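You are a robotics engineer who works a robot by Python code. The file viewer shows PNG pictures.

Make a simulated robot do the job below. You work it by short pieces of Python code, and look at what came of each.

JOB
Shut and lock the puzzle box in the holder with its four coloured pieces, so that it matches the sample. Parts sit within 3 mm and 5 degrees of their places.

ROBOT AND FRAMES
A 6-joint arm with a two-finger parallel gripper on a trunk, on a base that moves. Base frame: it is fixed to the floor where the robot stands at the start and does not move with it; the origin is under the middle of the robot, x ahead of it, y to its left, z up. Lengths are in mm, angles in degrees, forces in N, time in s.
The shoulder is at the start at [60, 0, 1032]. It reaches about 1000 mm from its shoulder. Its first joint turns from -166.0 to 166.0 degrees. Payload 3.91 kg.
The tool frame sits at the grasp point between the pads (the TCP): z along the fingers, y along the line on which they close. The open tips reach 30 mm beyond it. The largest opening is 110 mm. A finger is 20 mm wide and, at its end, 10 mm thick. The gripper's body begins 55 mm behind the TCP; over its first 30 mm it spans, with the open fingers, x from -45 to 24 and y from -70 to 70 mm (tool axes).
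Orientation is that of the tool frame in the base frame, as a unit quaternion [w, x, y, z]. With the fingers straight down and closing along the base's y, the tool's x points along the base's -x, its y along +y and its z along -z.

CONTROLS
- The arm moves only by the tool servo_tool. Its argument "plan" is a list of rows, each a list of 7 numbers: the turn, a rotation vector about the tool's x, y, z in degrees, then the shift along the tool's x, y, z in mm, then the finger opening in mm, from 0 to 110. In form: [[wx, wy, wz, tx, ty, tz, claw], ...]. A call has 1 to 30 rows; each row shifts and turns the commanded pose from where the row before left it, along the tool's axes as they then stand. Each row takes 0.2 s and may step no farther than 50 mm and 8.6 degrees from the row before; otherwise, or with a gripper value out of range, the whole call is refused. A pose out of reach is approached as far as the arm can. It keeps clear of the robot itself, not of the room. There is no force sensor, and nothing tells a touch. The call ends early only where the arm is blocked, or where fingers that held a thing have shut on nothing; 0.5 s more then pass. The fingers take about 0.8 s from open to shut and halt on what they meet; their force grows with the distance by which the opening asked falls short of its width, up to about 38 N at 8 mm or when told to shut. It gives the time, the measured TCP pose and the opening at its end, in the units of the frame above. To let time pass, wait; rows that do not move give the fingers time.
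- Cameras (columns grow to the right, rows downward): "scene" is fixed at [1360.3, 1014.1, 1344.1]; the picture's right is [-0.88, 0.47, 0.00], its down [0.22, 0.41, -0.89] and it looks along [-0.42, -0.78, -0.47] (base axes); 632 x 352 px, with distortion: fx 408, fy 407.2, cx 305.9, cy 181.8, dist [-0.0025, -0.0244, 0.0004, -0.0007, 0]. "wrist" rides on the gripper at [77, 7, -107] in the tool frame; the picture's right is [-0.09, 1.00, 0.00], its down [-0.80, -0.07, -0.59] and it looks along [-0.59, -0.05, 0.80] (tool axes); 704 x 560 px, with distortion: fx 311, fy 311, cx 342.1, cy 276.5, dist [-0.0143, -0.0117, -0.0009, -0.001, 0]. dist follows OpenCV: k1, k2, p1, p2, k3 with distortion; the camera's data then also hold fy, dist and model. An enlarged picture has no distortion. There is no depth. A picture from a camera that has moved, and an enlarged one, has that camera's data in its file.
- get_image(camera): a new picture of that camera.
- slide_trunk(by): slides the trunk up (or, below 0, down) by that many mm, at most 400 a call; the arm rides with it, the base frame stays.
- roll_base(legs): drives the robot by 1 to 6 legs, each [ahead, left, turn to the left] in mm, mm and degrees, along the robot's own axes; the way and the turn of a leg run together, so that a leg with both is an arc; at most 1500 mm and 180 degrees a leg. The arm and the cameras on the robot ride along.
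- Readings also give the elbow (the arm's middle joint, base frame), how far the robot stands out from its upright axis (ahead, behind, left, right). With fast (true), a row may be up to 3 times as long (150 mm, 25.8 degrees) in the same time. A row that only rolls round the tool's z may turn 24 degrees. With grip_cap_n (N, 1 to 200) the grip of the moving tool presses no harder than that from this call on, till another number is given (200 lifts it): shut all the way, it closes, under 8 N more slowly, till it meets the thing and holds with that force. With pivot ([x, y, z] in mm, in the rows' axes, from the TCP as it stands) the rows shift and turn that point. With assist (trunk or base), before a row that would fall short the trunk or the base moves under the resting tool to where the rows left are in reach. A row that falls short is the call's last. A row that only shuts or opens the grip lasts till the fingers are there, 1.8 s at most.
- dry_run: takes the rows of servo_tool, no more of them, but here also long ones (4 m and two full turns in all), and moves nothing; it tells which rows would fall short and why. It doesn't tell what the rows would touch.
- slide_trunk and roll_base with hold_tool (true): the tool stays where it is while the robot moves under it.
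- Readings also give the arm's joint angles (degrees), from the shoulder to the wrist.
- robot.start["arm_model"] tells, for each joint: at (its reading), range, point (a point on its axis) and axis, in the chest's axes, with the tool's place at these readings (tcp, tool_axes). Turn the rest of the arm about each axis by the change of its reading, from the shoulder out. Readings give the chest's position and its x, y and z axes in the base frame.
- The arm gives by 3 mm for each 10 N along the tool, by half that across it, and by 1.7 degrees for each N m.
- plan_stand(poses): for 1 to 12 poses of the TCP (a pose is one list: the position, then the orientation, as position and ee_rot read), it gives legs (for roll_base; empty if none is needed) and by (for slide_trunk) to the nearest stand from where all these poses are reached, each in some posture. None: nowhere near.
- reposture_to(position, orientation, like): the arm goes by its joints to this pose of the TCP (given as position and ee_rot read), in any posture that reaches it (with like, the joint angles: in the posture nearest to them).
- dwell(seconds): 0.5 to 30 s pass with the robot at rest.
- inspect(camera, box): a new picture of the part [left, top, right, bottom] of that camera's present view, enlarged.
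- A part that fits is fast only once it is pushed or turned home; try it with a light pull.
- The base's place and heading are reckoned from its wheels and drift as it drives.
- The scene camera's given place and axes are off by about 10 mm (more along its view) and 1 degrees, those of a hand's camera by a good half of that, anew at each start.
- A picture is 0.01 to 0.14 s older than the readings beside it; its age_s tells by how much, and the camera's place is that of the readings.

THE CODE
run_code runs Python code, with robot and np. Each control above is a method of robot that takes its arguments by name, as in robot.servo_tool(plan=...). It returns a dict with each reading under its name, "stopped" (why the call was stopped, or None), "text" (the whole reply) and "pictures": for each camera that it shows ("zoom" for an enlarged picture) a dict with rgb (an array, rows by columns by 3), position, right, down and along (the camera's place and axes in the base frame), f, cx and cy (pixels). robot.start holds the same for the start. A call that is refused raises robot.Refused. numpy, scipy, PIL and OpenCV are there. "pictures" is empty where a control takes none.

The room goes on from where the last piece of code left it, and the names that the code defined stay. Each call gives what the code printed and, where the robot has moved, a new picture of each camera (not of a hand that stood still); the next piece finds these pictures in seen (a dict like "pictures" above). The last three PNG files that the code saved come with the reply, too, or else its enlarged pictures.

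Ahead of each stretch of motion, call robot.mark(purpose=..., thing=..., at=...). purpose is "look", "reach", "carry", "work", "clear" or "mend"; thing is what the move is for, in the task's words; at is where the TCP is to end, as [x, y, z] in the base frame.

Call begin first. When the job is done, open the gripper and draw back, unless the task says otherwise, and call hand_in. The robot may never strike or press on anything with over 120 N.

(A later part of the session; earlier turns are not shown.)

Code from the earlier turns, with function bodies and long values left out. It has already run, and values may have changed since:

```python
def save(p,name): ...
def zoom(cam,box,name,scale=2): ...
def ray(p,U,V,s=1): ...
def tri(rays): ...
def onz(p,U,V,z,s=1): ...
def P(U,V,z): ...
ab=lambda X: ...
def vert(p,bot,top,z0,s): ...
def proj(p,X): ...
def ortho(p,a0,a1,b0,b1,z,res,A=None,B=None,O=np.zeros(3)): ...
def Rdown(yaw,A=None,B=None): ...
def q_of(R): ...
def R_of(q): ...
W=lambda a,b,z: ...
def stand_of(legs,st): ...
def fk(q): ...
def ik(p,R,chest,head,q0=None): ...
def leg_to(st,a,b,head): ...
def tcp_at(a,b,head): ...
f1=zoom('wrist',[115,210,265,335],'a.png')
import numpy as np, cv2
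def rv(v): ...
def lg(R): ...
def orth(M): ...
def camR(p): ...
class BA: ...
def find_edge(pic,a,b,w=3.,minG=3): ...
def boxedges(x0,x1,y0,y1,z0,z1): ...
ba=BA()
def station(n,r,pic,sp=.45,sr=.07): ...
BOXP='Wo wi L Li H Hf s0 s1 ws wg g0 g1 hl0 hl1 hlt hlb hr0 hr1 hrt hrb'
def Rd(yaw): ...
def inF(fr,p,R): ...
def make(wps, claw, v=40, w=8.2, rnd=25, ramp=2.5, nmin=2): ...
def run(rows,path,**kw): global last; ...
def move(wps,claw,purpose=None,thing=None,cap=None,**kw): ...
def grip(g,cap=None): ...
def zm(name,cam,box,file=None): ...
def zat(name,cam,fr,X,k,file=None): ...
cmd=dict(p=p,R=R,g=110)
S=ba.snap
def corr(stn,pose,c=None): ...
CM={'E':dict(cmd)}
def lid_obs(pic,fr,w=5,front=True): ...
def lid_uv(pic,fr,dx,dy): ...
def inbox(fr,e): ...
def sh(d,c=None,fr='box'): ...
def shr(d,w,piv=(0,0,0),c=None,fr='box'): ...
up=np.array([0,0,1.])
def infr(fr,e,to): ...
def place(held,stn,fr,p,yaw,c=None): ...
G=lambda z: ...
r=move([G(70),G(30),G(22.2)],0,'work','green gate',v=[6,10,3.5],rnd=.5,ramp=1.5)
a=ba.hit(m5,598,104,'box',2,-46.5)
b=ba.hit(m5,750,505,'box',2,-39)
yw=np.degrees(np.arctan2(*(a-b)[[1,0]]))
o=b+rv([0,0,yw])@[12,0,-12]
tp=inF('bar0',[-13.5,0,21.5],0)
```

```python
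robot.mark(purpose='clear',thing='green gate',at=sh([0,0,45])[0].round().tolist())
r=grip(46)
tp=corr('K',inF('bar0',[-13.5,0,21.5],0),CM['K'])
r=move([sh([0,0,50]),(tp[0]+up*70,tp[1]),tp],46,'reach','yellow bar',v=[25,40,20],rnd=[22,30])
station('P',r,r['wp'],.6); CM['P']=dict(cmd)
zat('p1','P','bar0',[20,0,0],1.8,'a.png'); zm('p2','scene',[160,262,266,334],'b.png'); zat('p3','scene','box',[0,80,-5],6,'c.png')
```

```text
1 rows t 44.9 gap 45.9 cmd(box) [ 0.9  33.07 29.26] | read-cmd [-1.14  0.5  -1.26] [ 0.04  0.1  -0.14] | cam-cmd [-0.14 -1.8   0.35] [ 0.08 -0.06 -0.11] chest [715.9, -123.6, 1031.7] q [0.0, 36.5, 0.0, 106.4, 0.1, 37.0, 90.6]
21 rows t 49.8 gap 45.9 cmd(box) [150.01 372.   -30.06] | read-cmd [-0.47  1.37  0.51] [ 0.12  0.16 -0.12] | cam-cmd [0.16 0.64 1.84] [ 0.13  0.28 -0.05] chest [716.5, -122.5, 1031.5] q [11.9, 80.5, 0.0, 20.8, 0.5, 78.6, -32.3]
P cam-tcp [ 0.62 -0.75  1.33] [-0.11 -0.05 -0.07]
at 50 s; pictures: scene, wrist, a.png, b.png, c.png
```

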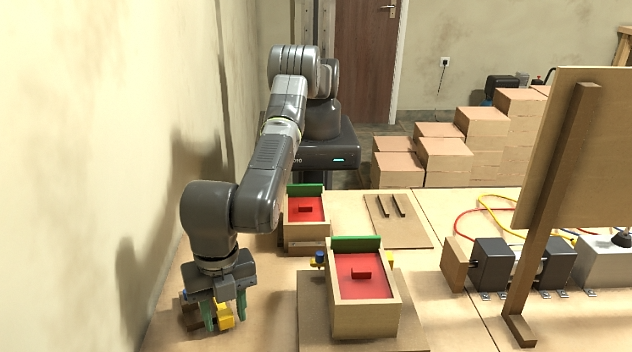

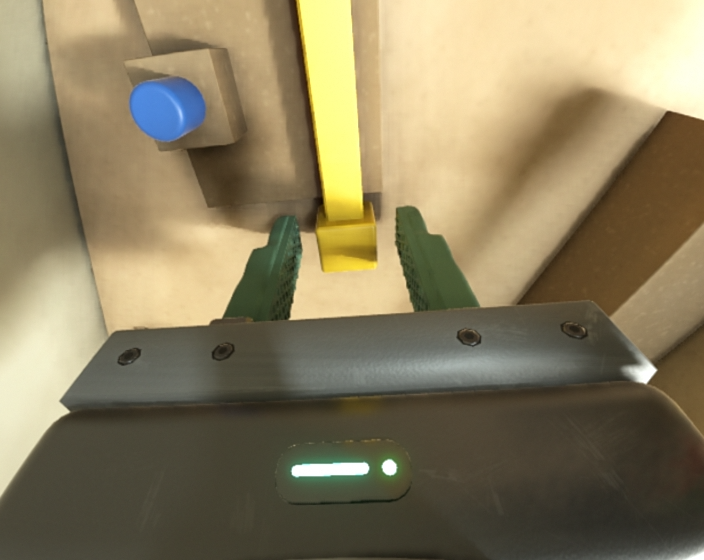

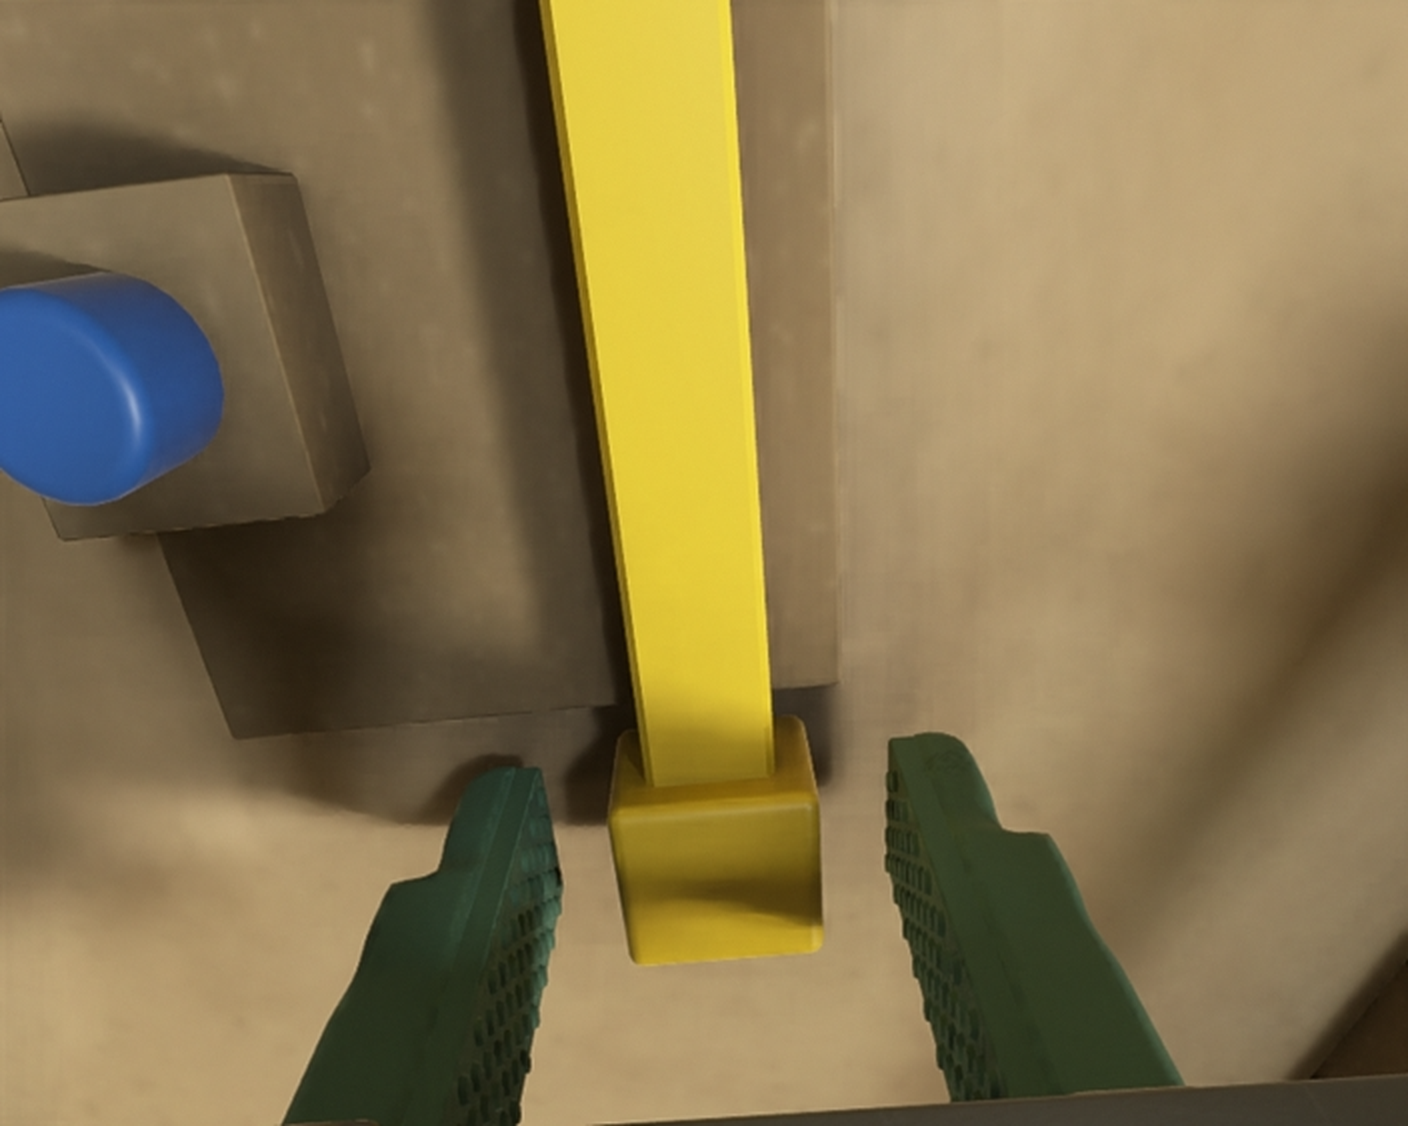

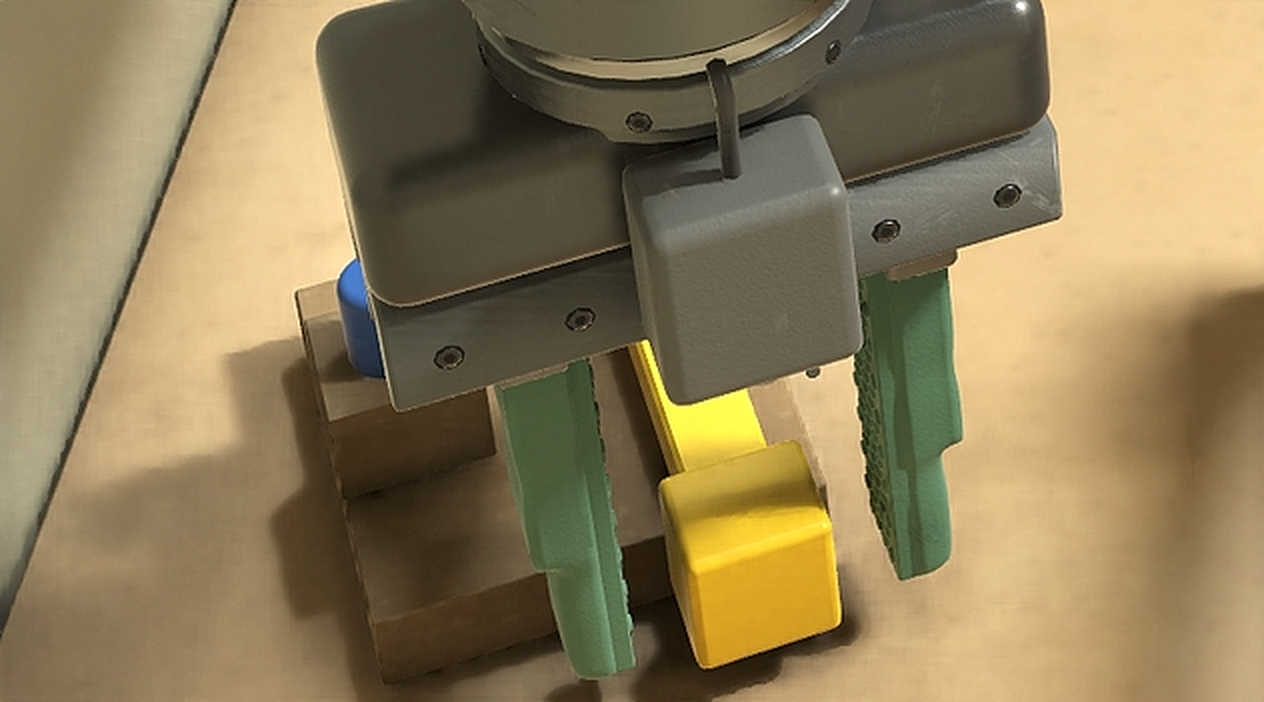

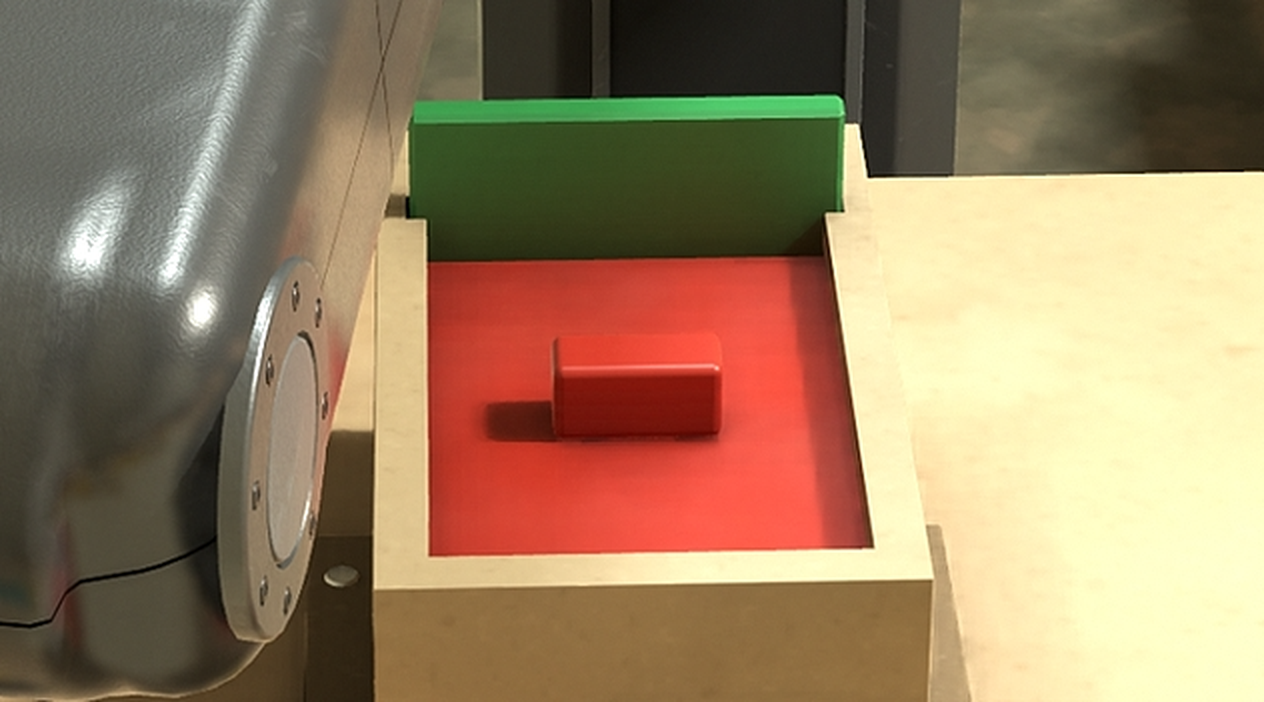

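```python
ba.obs=[o for o in ba.obs if 'hd' not in o.get('e','')]
ba.pars(1,HL=24,HW=12,HZ=13)
S(m4,'bar0','[(-HL,.45-HW,.45-HZ),(0,.45-HW,.45-HZ)]',uv=[(905,294),(1100,235)],w=2.5,sig=.8)
S(m4,'bar0','[(-HL,HW-.45,HZ-.45),(0,HW-.45,HZ-.45)]',uv=[(1048,547),(1252,488)],w=2.5,sig=.8)
S(m4,'bar0','[(.45-HL,-HW,HZ-.45),(.45-HL,HW,HZ-.45)]',uv=[(1288,348),(1256,484)],w=2.5,sig=.8)
S(m4,'bar0','[(.45-HL,.45-HW,-HZ),(.45-HL,.45-HW,HZ)]',uv=[(1112,236),(1284,340)],w=2.5,sig=.8)
S(m5,'bar0','[(.45-HL,-HW,.45-HZ),(.45-HL,HW,.45-HZ)]',uv=[(708,668),(838,627)],w=2.5,sig=.8)
S(m4,'bar0','[(-.45,HW-.45,-HZ),(-.45,HW-.45,HZ)]',uv=[(982,504),(1040,545)],w=2.5,sig=.8)
def bar_uv(pic,fr,w=2.2):
    dx,dy=2*(pic['cx']-p1['cx']),2*(pic['cy']-p1['cy']); D=lambda *a:[(u+dx,v+dy) for u,v in a]
    return [S(pic,fr,'[(0,-bw,bh-bc),(bs,-bw,bh-bc)]',uv=D((729,0),(773,720)),w=w),
    S(pic,fr,'[(0,bw,bh-bc),(bs,bw,bh-bc)]',uv=D((539,0),(637,720)),w=w),
    S(pic,fr,'[(.25-HL,-HW,HZ-.65),(.25-HL,HW,HZ-.65)]',uv=D((640,966),(816,952)),w=w,sig=.8)]
bar_uv(p1,'bar0')
ba.par('gP',22.95,.12); ba.pts(p1,'P',{'(fw,-gP-po,ft)':(540,767),'(fw,gP+po,ft)':(890,739)},sig=1)
ba.pts(p2,'P',{'(-fw,gP+po,ft)':(901,582),'(-fw,-gP-po,ft)':(635,665)},sig=1)
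ba.solve(); ba.show('bw bh bc HL HW HZ bs bp ph th2'); ba.showf('bar0','box'); ba.showf('P','bar0'); ba.showf('he')
zm('p4','P',[100,30,270,166],'a.png')
u0=342.1+(-.5-p1['cx'])*311/p1['f']; v0=276.5+(-.5-p1['cy'])*311/p1['f']; print(u0,v0,p1['f'],p1['cx'],p1['cy'])
```

```text
rms 0.58 n 738
  out d1 box (-wi,Li,-Hf) [ 2.9 -1.1]
bw=8.07±0.04, bh=7.06±0.06, bc=1.08±0.06, HL=23.39±0.22, HW=12.79±0.15, HZ=12.83±0.12, bs=89.49±0.48, bp=111.29±0.42, ph=3.50±0.11, th2=4.26±0.27
bar0 in box [154.34 360.29 -51.8 ] ypr [-68.7   -0.03   0.  ] delta [ 0.43  1.06 -0.8   0.   -0.03 -0.44] sd [0.47 0.34 0.23 0.1  0.07 0.09]
P in bar0 [-12.21  -0.04  22.55] ypr [ -0.28   0.37 179.58] delta [ 1.    0.44  0.37  0.    0.   -0.  ] sd [0.41 0.41 0.36 0.07 0.07 0.06]
he in None [  71.75    4.33 -107.5 ] ypr [ 95.14  -0.2  -36.17] delta [-2.47  4.72  3.36  0.29 -0.16 -0.01] sd [0.13 0.15 0.21 0.04 0.04 0.04]
140.6685767097967 -5.1245841035120065 541.0 349.9 489.4
at 50 s; pictures: a.png
```

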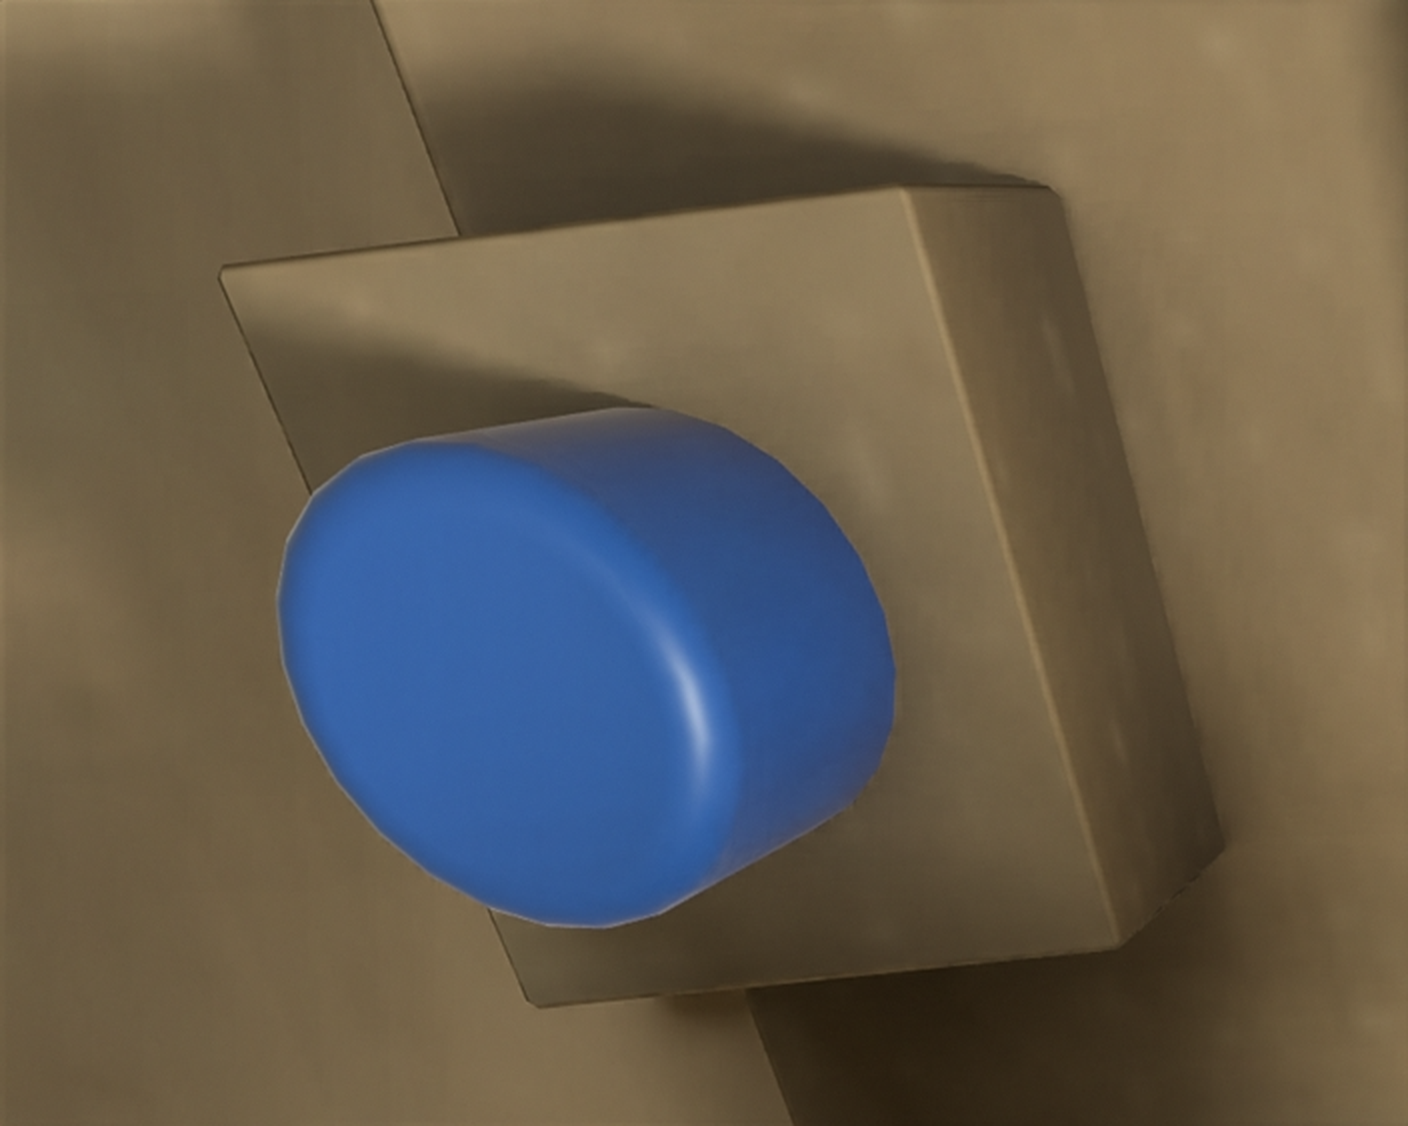

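```python
ba.frame('blk',[219,330,-40],rv([0,0,-68.7]),3,[.02,.02,3],'box'); ba.pars(2,kb=13)
ba.pts(p4,'blk',{'(kb,kb,0)':(216,270),'(kb,-kb,0)':(903,190),'(-kb,-kb,0)':(1118,950),'(-kb,kb,0)':(531,1008)},sig=1.5)
ba.pts(m5,'blk',{'(kb,kb,0)':(305,320),'(kb,-kb,0)':(458,279),'(-kb,-kb,0)':(485,377),'(-kb,kb,0)':(331,421)})
ba.pts(f1,'blk',{'(kb,kb,0)':(1023,941),'(kb,-kb,0)':(1127,901),'(-kb,-kb,0)':(1204,984)})
robot.mark(purpose='reach',thing='yellow bar',at=cmd['p'].round().tolist())
r=grip(0)
station('Q',r,r['wp'],.6); CM['Q']=dict(cmd)
BARBOX=[149,0,540,311]
zm('q1','Q',BARBOX); print(q1['f'],q1['cx'],q1['cy'])
p,R=ba.rel('bar0','P'); ba.frame('barQ',p,R,.4,.4,'Q')
def barpose(p,yaw,held='barQ',stn='Q',ref='F'):
    hp,hR=ba.rel(held,stn); q,Q=inF('boxK',p,rv([0,0,yaw])); R=Q@hR.T
    return corr(ref,(q-R@hp,R),CM[ref])
wps=[sh([0,0,65]),barpose([70,225,58],-45),barpose([-200,14,58],0),barpose([-198,16.7,-10],0),barpose([-193,16.7,-39.5],0)]
rows,path=make(wps,0,v=[25,42,42,25,14],rnd=[35,60,25,10])
hp,hR=ba.rel('barQ','Q'); bp_,bR=ba.pose('box')
for q,Q in path: print(bR.T@(q-bp_),bR.T@(q+Q@(hp+hR@[129,0,0])-bp_))
print(robot.dry_run(plan=rows)['text'])
```

```text
1 rows t 50.8 gap 24.7 cmd(box) [150.07 371.75 -30.05] | read-cmd [0.35 0.44 0.51] [-0.04 -0.27  0.04] | cam-cmd [-0.29 -0.52  1.48] [-0.02 -0.15 -0.03] chest [716.5, -122.5, 1031.5] q [11.8, 80.3, 0.0, 21.2, 0.0, 78.3, -32.1]
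Q cam-tcp [-0.66 -0.95  0.97] [-0.1  -0.06  0.07]
540.1 346.1 500.3
[150.07 371.75 -20.39] [201.67 240.21 -42.36]
[150.07 371.75  -1.06] [201.67 240.21 -23.03]
[147.86 368.34  22.51] [200.8  237.33   0.51]
[137.07 351.73  40.77] [196.48 223.55  18.66]
[115.89 319.13  52.36] [187.55 197.41  30.01]
[ 94.58 286.33  63.21] [177.86 172.3   40.61]
[ 71.58 254.26  72.61] [165.65 149.01  49.75]
[ 44.73 224.41  78.31] [148.52 128.77  55.28]
[ 14.6  197.42  80.2 ] [126.83 111.86  57.08]
[-17.06 171.91  80.2 ] [102.48  96.92  57.04]
[-48.67 146.44  80.2 ] [77.18 82.62 57.01]
[-80.28 120.96  80.2 ] [50.84 68.84 56.99]
[-111.89   95.49   80.2 ] [23.42 55.5  56.97]
[-143.5    70.02   80.21] [-5.12 42.48 56.95]
[-175.11   44.55   80.21] [-34.8   29.69  56.94]
[-203.03   22.1    77.54] [-61.98  18.58  54.28]
[-211.22   15.82   57.21] [-70.13  15.87  33.94]
[-210.55   16.75   33.07] [-69.45  16.82   9.81]
[-209.58   17.49   12.11] [-68.48  17.55 -11.16]
[-207.65   17.59   -1.28] [-66.56  17.65 -24.55]
[-205.84   17.59  -11.95] [-64.75  17.65 -35.22]
[-204.94   17.59  -17.29] [-63.84  17.65 -40.56]
every row is in reach
at 51 s; pictures: scene, wrist, 141_zoom.png
```

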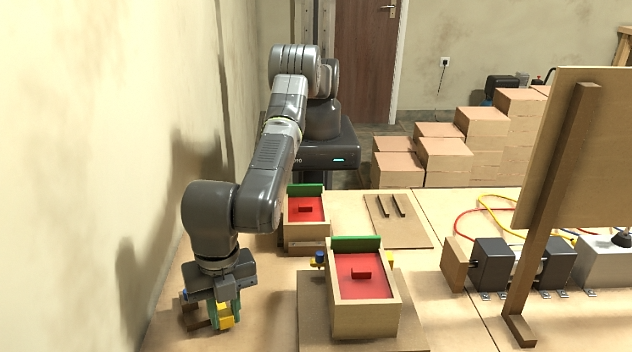

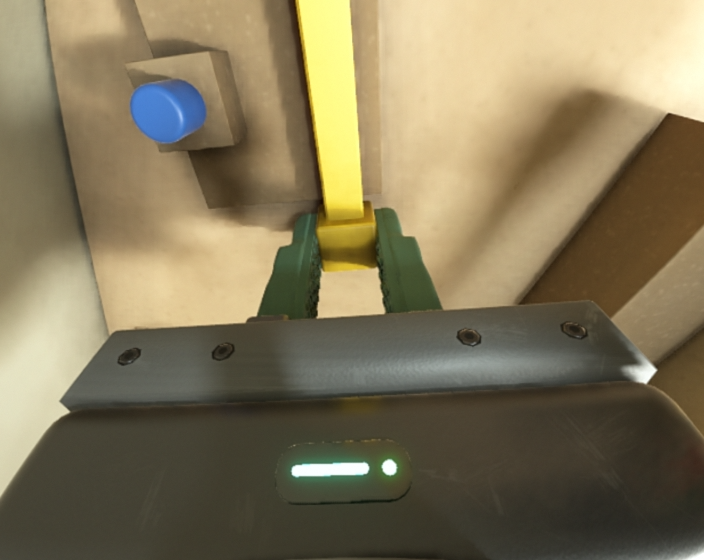

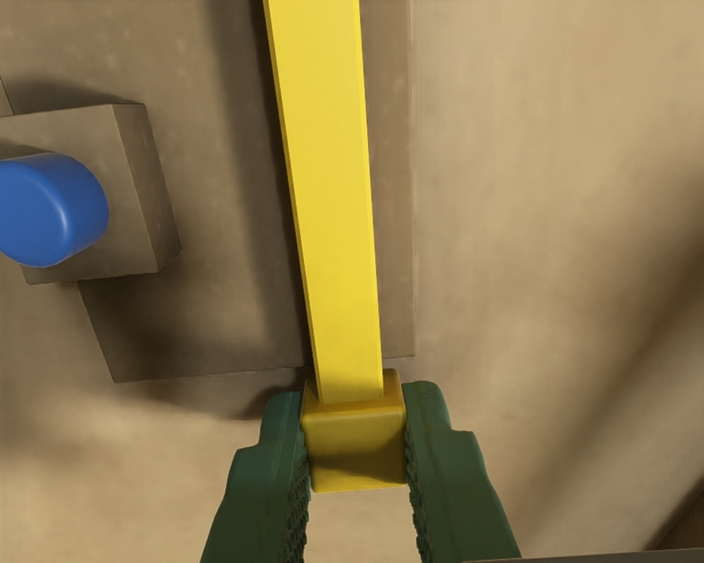

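```python
r=move(wps,0,'carry','yellow bar',v=[25,42,42,25,14],rnd=[35,60,25,10])
station('R',r,r['wp'],.55); CM['R']=dict(cmd)
zm('r1','R',BARBOX,'a.png'); zat('r2','scene','box',[-115,17,-35],6,'b.png'); zm('r3','R',[400,0,704,243],'c.png')
```

```text
22 rows t 56.4 gap 24.7 cmd(box) [-204.94   17.59  -17.29] | read-cmd [ 1.24  1.36 -1.3 ] [0.12 0.09 0.07] | cam-cmd [ 0.74 -0.21 -0.97] [-0.02  0.13  0.04] chest [715.1, -123.5, 1032.7] q [-29.0, 43.6, 0.0, 105.6, 1.6, 30.7, -61.5]
R cam-tcp [-0.53 -1.55  0.33] [-0.14 -0.05  0.03]
at 56 s; pictures: scene, wrist, a.png, b.png, c.png
```

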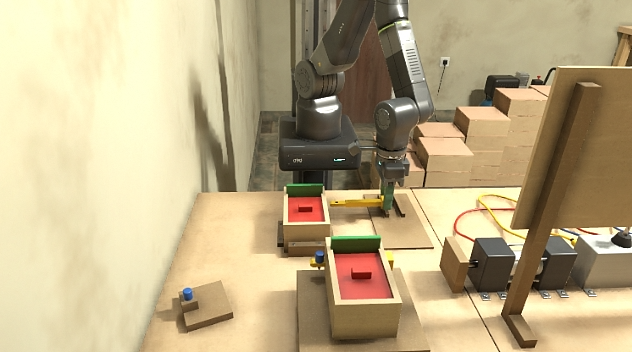

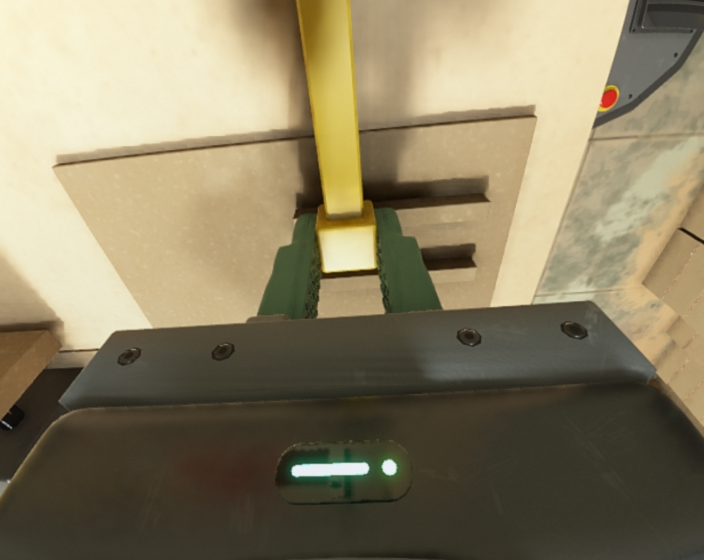

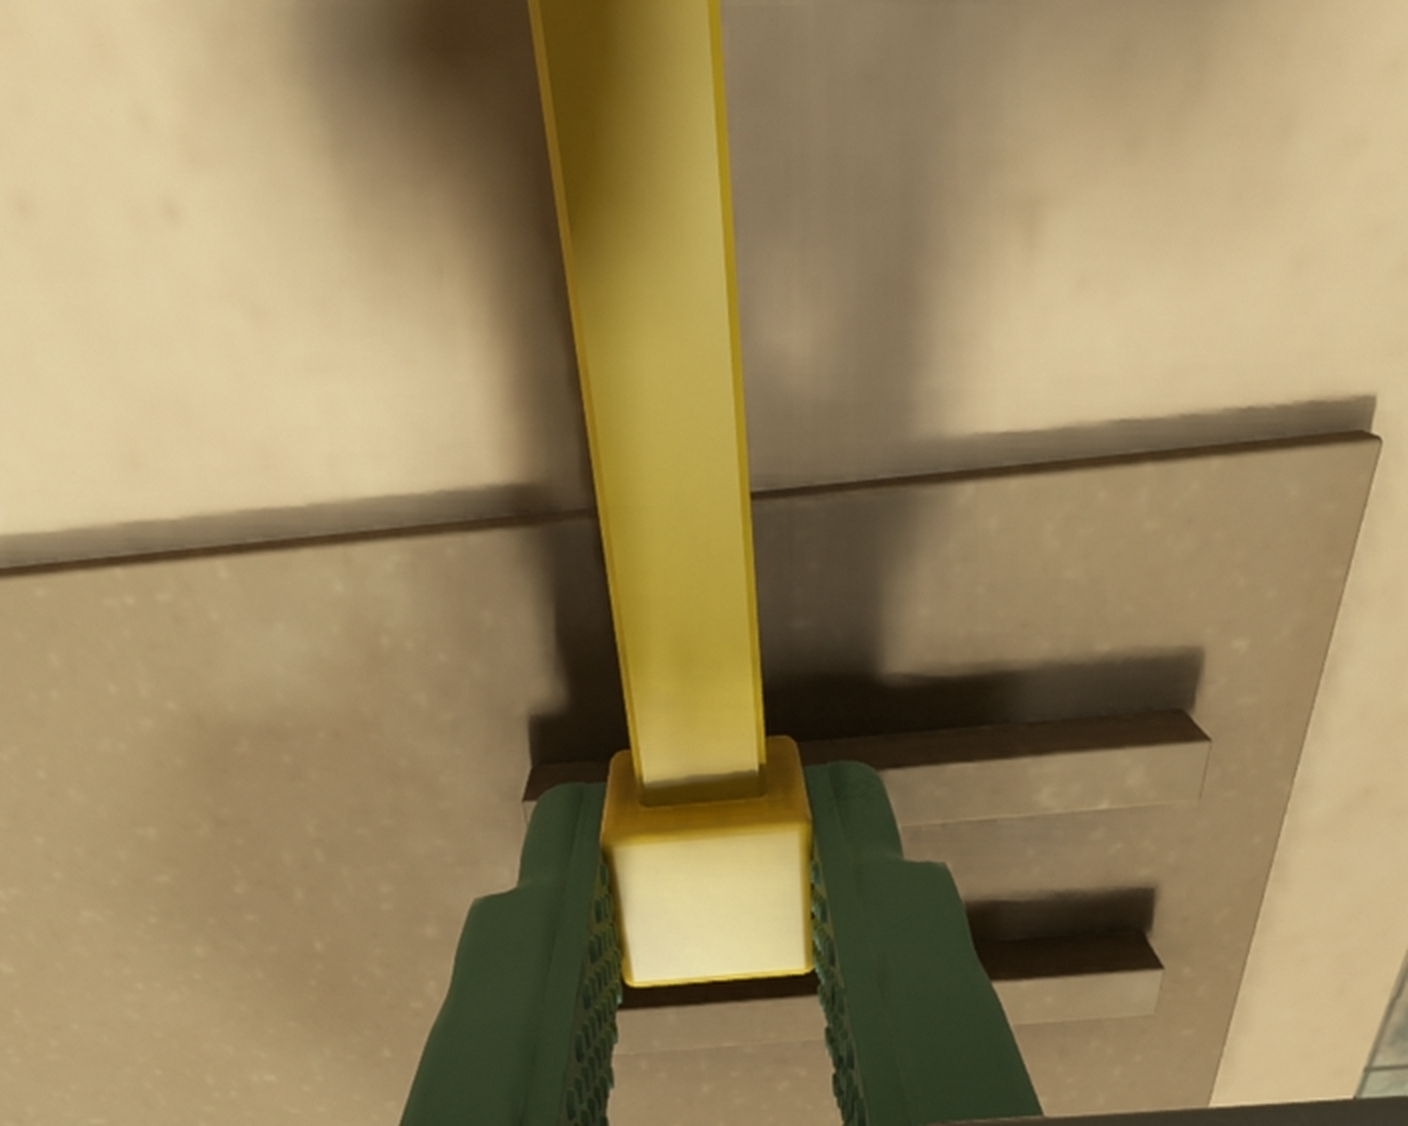

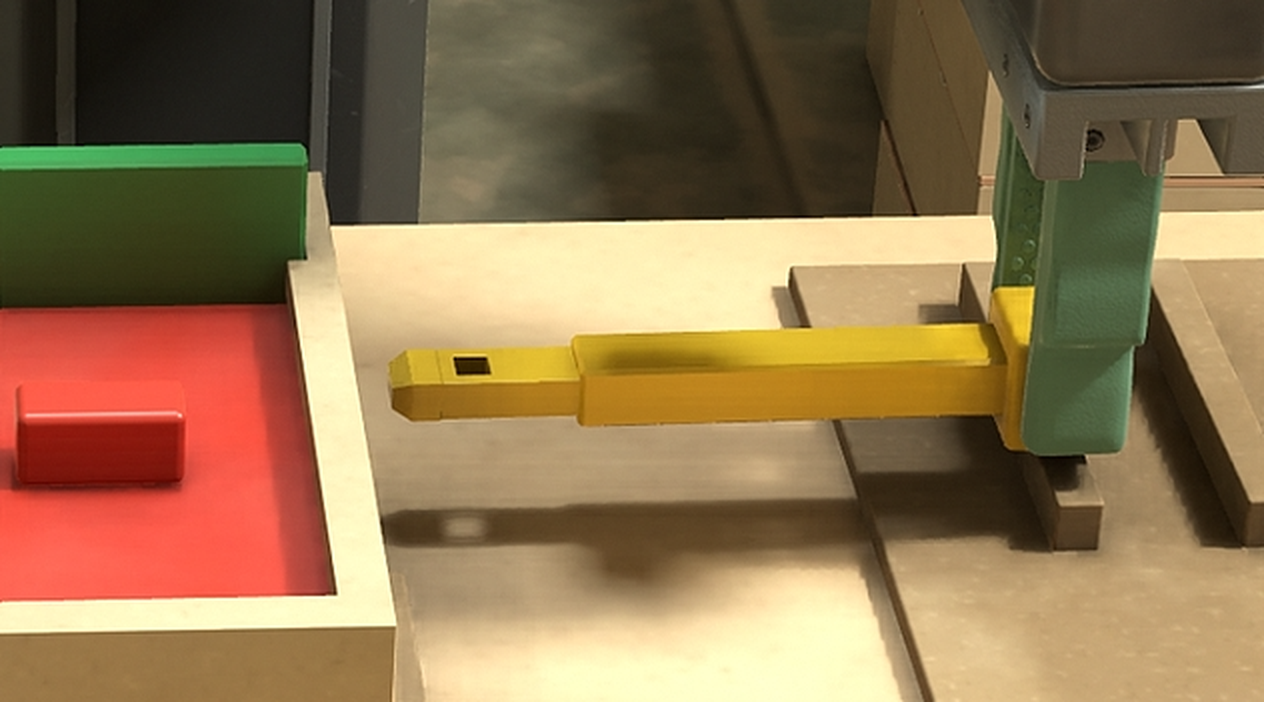

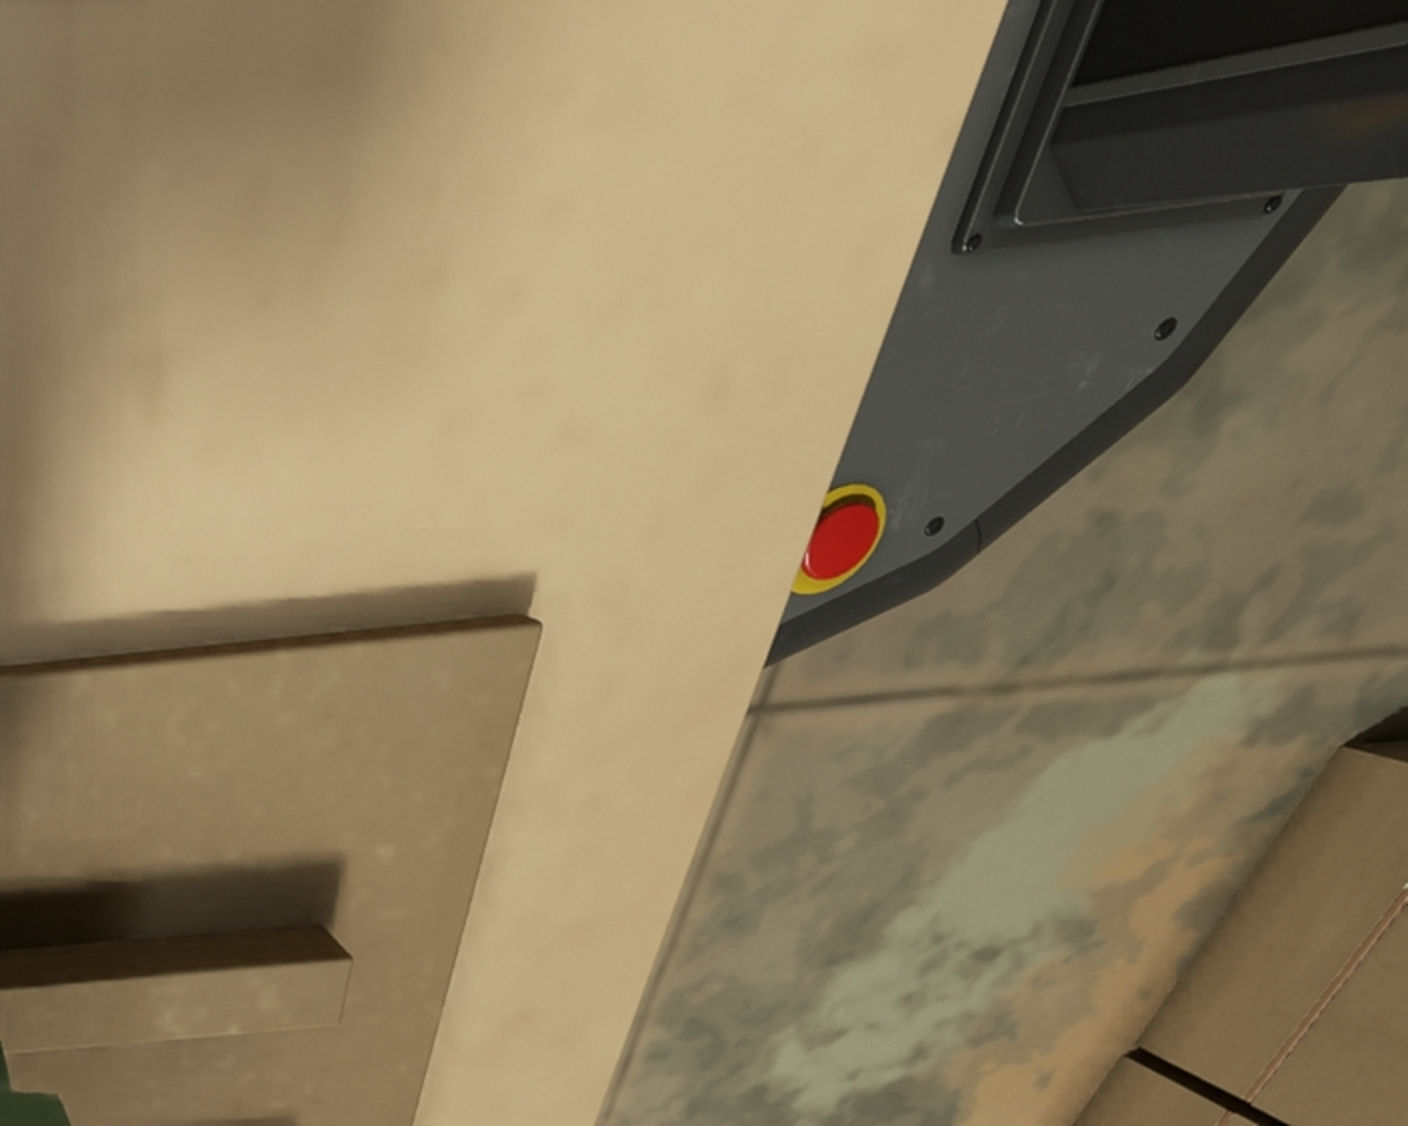

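```python
zm('r4','R',[20,110,280,318],'a.png'); zat('r5','scene','box',[0,80,-5],6,'b.png')
p,R=ba.rel('bar0','P'); ba.frame('barR',p,R,[.5,.3,.4],[.3,.6,.3],'R')
print(bar_uv(q1,'barQ')); print(bar_uv(r1,'barR',2.5))
S(r2,'barR','[(0,bc-bw,bh),(bs,bc-bw,bh)]',uv=[(580,336),(990,323)],w=2.5)
S(r2,'barR','[(0,bw-bc,-bh),(bs,bw-bc,-bh)]',uv=[(585,426),(1000,414)],w=2.5)
ba.pts(r2,'barR',{'(bp+ph,ph,th2)':(456,375),'(bp+ph,-ph,th2)':(453,358),'(bp-ph,-ph,th2)':(487,357),'(bp-ph,ph,th2)':(490,374)},sig=.7)
ba.pts(r1,'tray',{'(tw,-tl,0)':(1382,439)}); ba.pts(r3,'tray',{'(tw,-tl,0)':(542,624)})
S(r1,'tray','[(tw,-tl,0),(tw,tl,0)]',uv=[(5,576),(590,517)],w=2,sig=.8)
S(r3,'tray','[(tw,-tl,0),(-tw,-tl,0)]',uv=[(542,624),(414,1122)],w=2,sig=.8)
ba.pts(r2,'tray',{'(tw,-tl,0)':(792,267)})
```

```text
[array([[363.19,  75.52],
       [377.81, 305.89]]), array([[272.92,  75.63],
       [305.4 , 305.88]]), array([[331.7 , 491.3 ],
       [388.02, 486.77]])]
[array([[363.53,  75.5 ],
       [378.03, 305.88]]), array([[273.8 ,  75.51],
       [305.72, 305.84]]), array([[331.76, 492.07],
       [388.08, 487.53]])]
at 56 s; pictures: a.png, b.png
```

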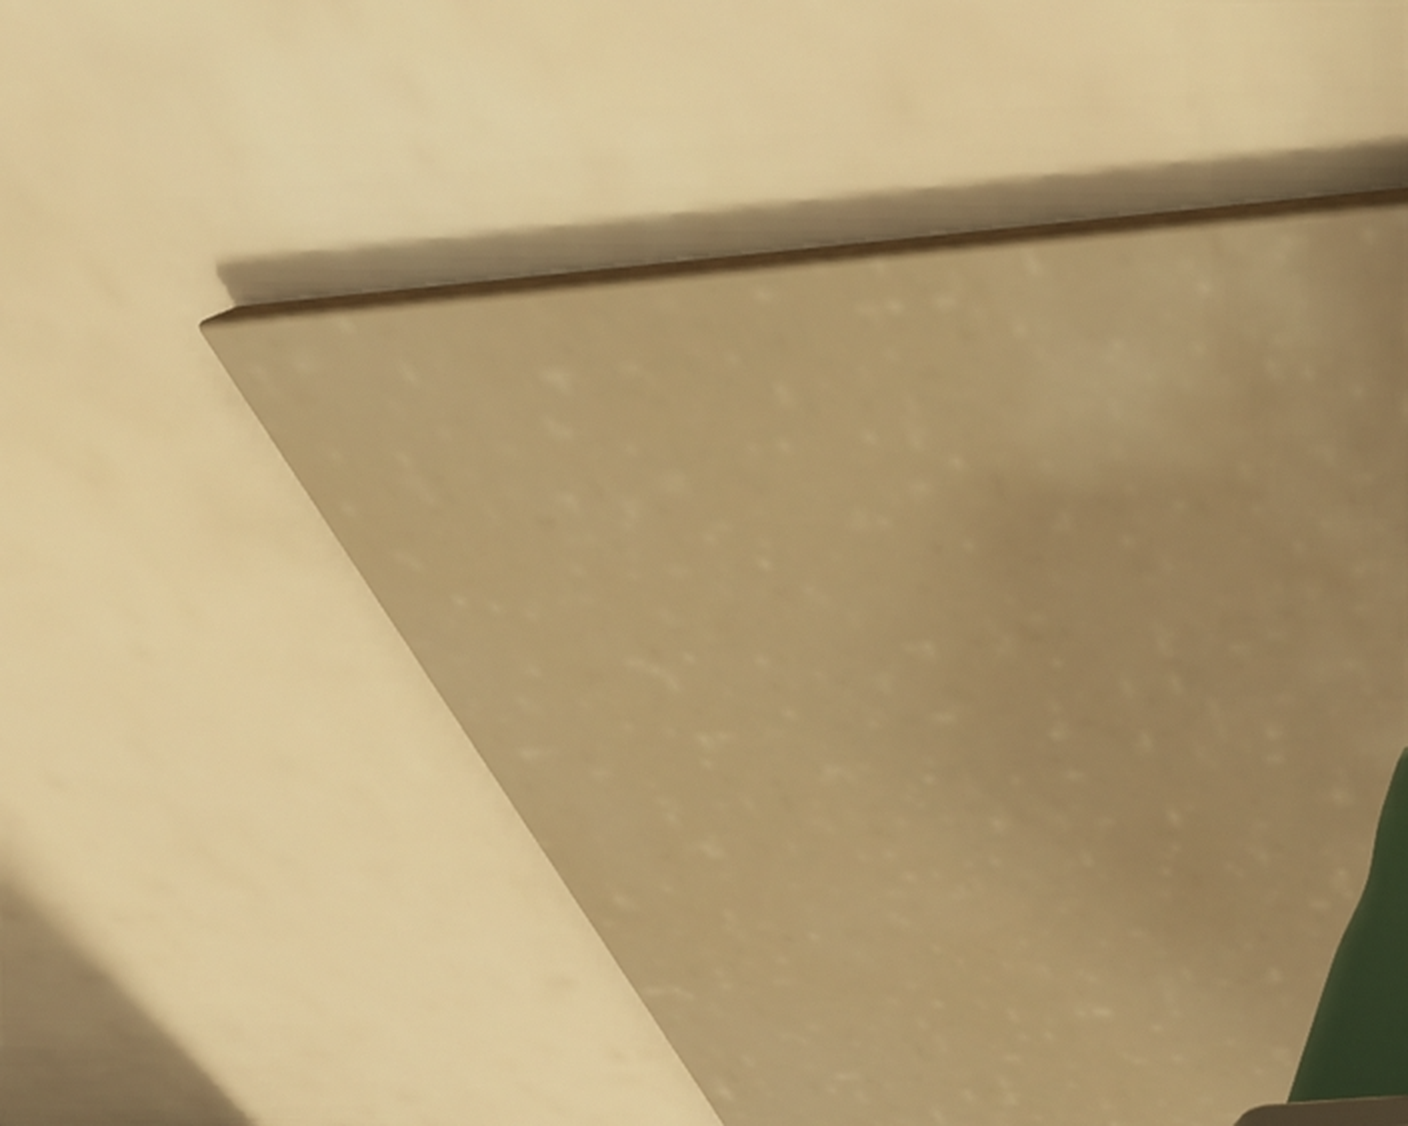

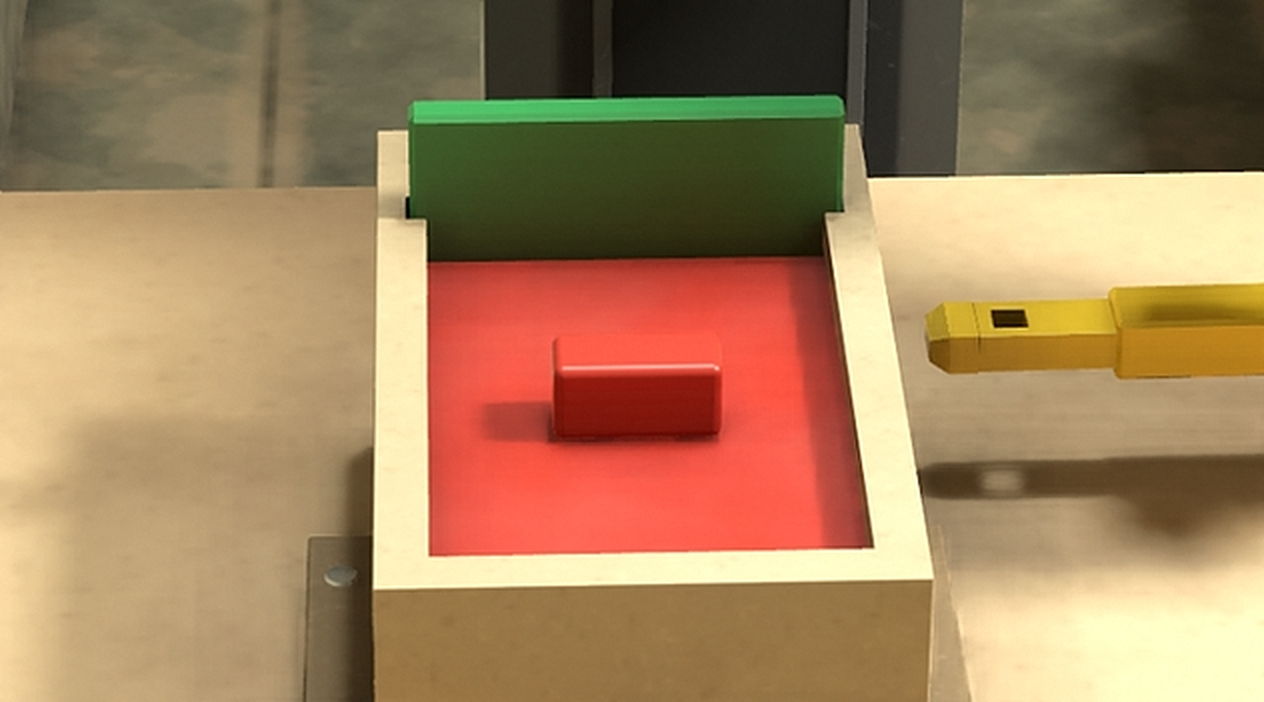

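```python
ba.pts(r4,'tray',{'(tw,tl,0)':(198,326)})
S(r4,'tray','[(tw,tl,0),(-tw,tl,0)]',uv=[(198,326),(722,1123)],w=2,sig=.8)
ba.frame('boxR',[0,0,0],np.eye(3),[.6,.3,.02],[.01,.01,.3],'boxK')
ba.pts(r5,'boxR',{'(Wo,0,0)':(378,131),'(-Wo,0,0)':(858,125),'(ws,s1,0)':(406,219),'(wi,s1,0)':(426,219),'(-wi,s1,0)':(824,213),'(-ws,s1,0)':(844,212),'(Wo,L,0)':(373,590),'(-Wo,L,0)':(933,579),'(wi,Li,0)':(428,557),'(-wi,Li,0)':(875,548)},sig=.6)
ba.solve(); ba.show(BOXP+' bw bh bc HL HW HZ bs bp ph th2 tl tw'); ba.showf('boxR','box'); ba.showf('barR','boxR'); ba.showf('barR','R');ba.showf('barQ','Q'); ba.showf('bar0','P'); ba.showf('R','box'); ba.showf('he')
print(infr('barR','[(0,0,0),(bs,0,0),(129,0,0)]','boxR'), ba.ev('[(hl0+hl1)/2,-(hlt+hlb)/2,(hr0+hr1)/2,-(hrt+hrb)/2]'))
print('tip',ba.hit(r2,391,400,'barR',1,4),'shoulder',ba.hit(r2,579,400,'barR',1,7))
print('rail',tri([ba.ray(r2,1058,506,'boxR'),ba.ray(r1,523,801,'boxR')]),tri([ba.ray(r2,963,264,'boxR'),ba.ray(r1,1211,740,'boxR')]))
```

```text
rms 0.58 n 818
  out d1 box (-wi,Li,-Hf) [ 2.8 -1.2]
Wo=49.73±0.06, wi=40.02±0.05, L=165.52±0.20, Li=155.76±0.19, H=74.03±0.24, Hf=66.58±0.22, s0=27.29±0.06, s1=36.32±0.06, ws=44.00±0.05, wg=44.03±0.09, g0=7.58±0.13, g1=14.92±0.11, hl0=8.31±0.17, hl1=25.33±0.16, hlt=36.76±0.29, hlb=52.08±0.26, hr0=9.33±0.13, hr1=24.13±0.16, hrt=39.59±0.21, hrb=49.30±0.22, bw=8.05±0.03, bh=7.05±0.06, bc=1.07±0.06, HL=23.32±0.19, HW=12.81±0.14, HZ=12.82±0.12, bs=89.40±0.44, bp=111.14±0.30, ph=3.51±0.09, th2=4.37±0.20, tl=119.52±0.16, tw=59.59±0.10
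boxR in box [-0.53  0.59 -0.01] ypr [-0.11  0.   -0.  ] delta [-0.71  0.08 -0.   -0.    0.   -0.2 ] sd [0.13 0.16 0.02 0.01 0.01 0.07]
barR in boxR [-192.13   16.46  -40.39] ypr [0.33 0.7  0.03] delta [ 0.15 -0.09  0.41  0.02  0.29  0.15] sd [0.26 0.1  0.23 0.29 0.17 0.11]
barR in R [12.5  -0.16 22.06] ypr [  -0.43    0.09 -179.56] delta [ 0.15 -0.09  0.41  0.02  0.29  0.15] sd [0.26 0.1  0.23 0.29 0.17 0.11]
barQ in Q [12.45 -0.21 22.42] ypr [  -0.48    0.46 -179.58] delta [ 0.09 -0.05  0.05  0.   -0.09  0.2 ] sd [0.28 0.11 0.32 0.39 0.36 0.12]
bar0 in P [12.44 -0.26 22.13] ypr [  -0.27    0.4  -179.55] delta [ 0.66  0.95 -0.79  0.02 -0.03 -0.44] sd [0.41 0.33 0.22 0.1  0.07 0.09]
R in box [-204.83   17.47  -18.16] ypr [ -0.22   0.78 179.59] delta [-0.76  0.57 -0.18 -0.01  0.   -0.  ] sd [0.27 0.28 0.26 0.07 0.07 0.05]
he in None [  71.67    4.33 -107.29] ypr [ 95.15  -0.2  -36.19] delta [-2.46  4.66  3.58  0.27 -0.17 -0.01] sd [0.12 0.14 0.2  0.04 0.04 0.04]
[[-192.13   16.46  -40.39]
 [-102.74   16.97  -41.48]
 [ -63.14   17.2   -41.96]] [ 16.82 -44.42  16.73 -44.45]
tip [128.3    4.    -0.87] shoulder [89.34  7.   -0.38]
rail (array([-200.85,   43.64,  -57.29]), [np.float64(0.0691338741270749), np.float64(0.06913387412709182)]) (array([-200.87,  -56.12,  -57.7 ]), [np.float64(0.04057411492558417), np.float64(0.0405741149255871)])
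at 56 s; pictures: none, as the robot has not moved
```

```python
Bp=lambda x,z=-44.4,pit=0,y=16.78: place('barR','R','boxR',[x,y,z],rv([0,pit,0]))
r=move([Bp(-181,-42.4,.6),Bp(-171,-43.4,.4),Bp(-147)],0,'work','yellow bar',v=[4,4,7],rnd=3,ramp=1.5)
station('T',r,r['wp'],.55); CM['T']=dict(cmd)
zm('t1','T',BARBOX,'a.png'); zat('t2','scene','box',[-115,17,-35],6,'b.png'); zm('t3','T',[20,110,280,318],'c.png')
```

```text
10 rows t 58.8 gap 24.7 cmd(box) [-160.2    17.78  -21.38] | read-cmd [1.25 0.36 0.26] [-0.08 -0.21  0.29] | cam-cmd [ 0.63 -0.88  0.67] [-0.07 -0.13  0.35] chest [715.4, -123.6, 1032.7] q [-23.5, 43.3, 0.0, 107.8, 0.1, 29.4, -65.6]
T cam-tcp [-0.65 -1.22  0.41] [ 0.01 -0.08 -0.07]
at 59 s; pictures: scene, wrist, a.png, b.png, c.png
```

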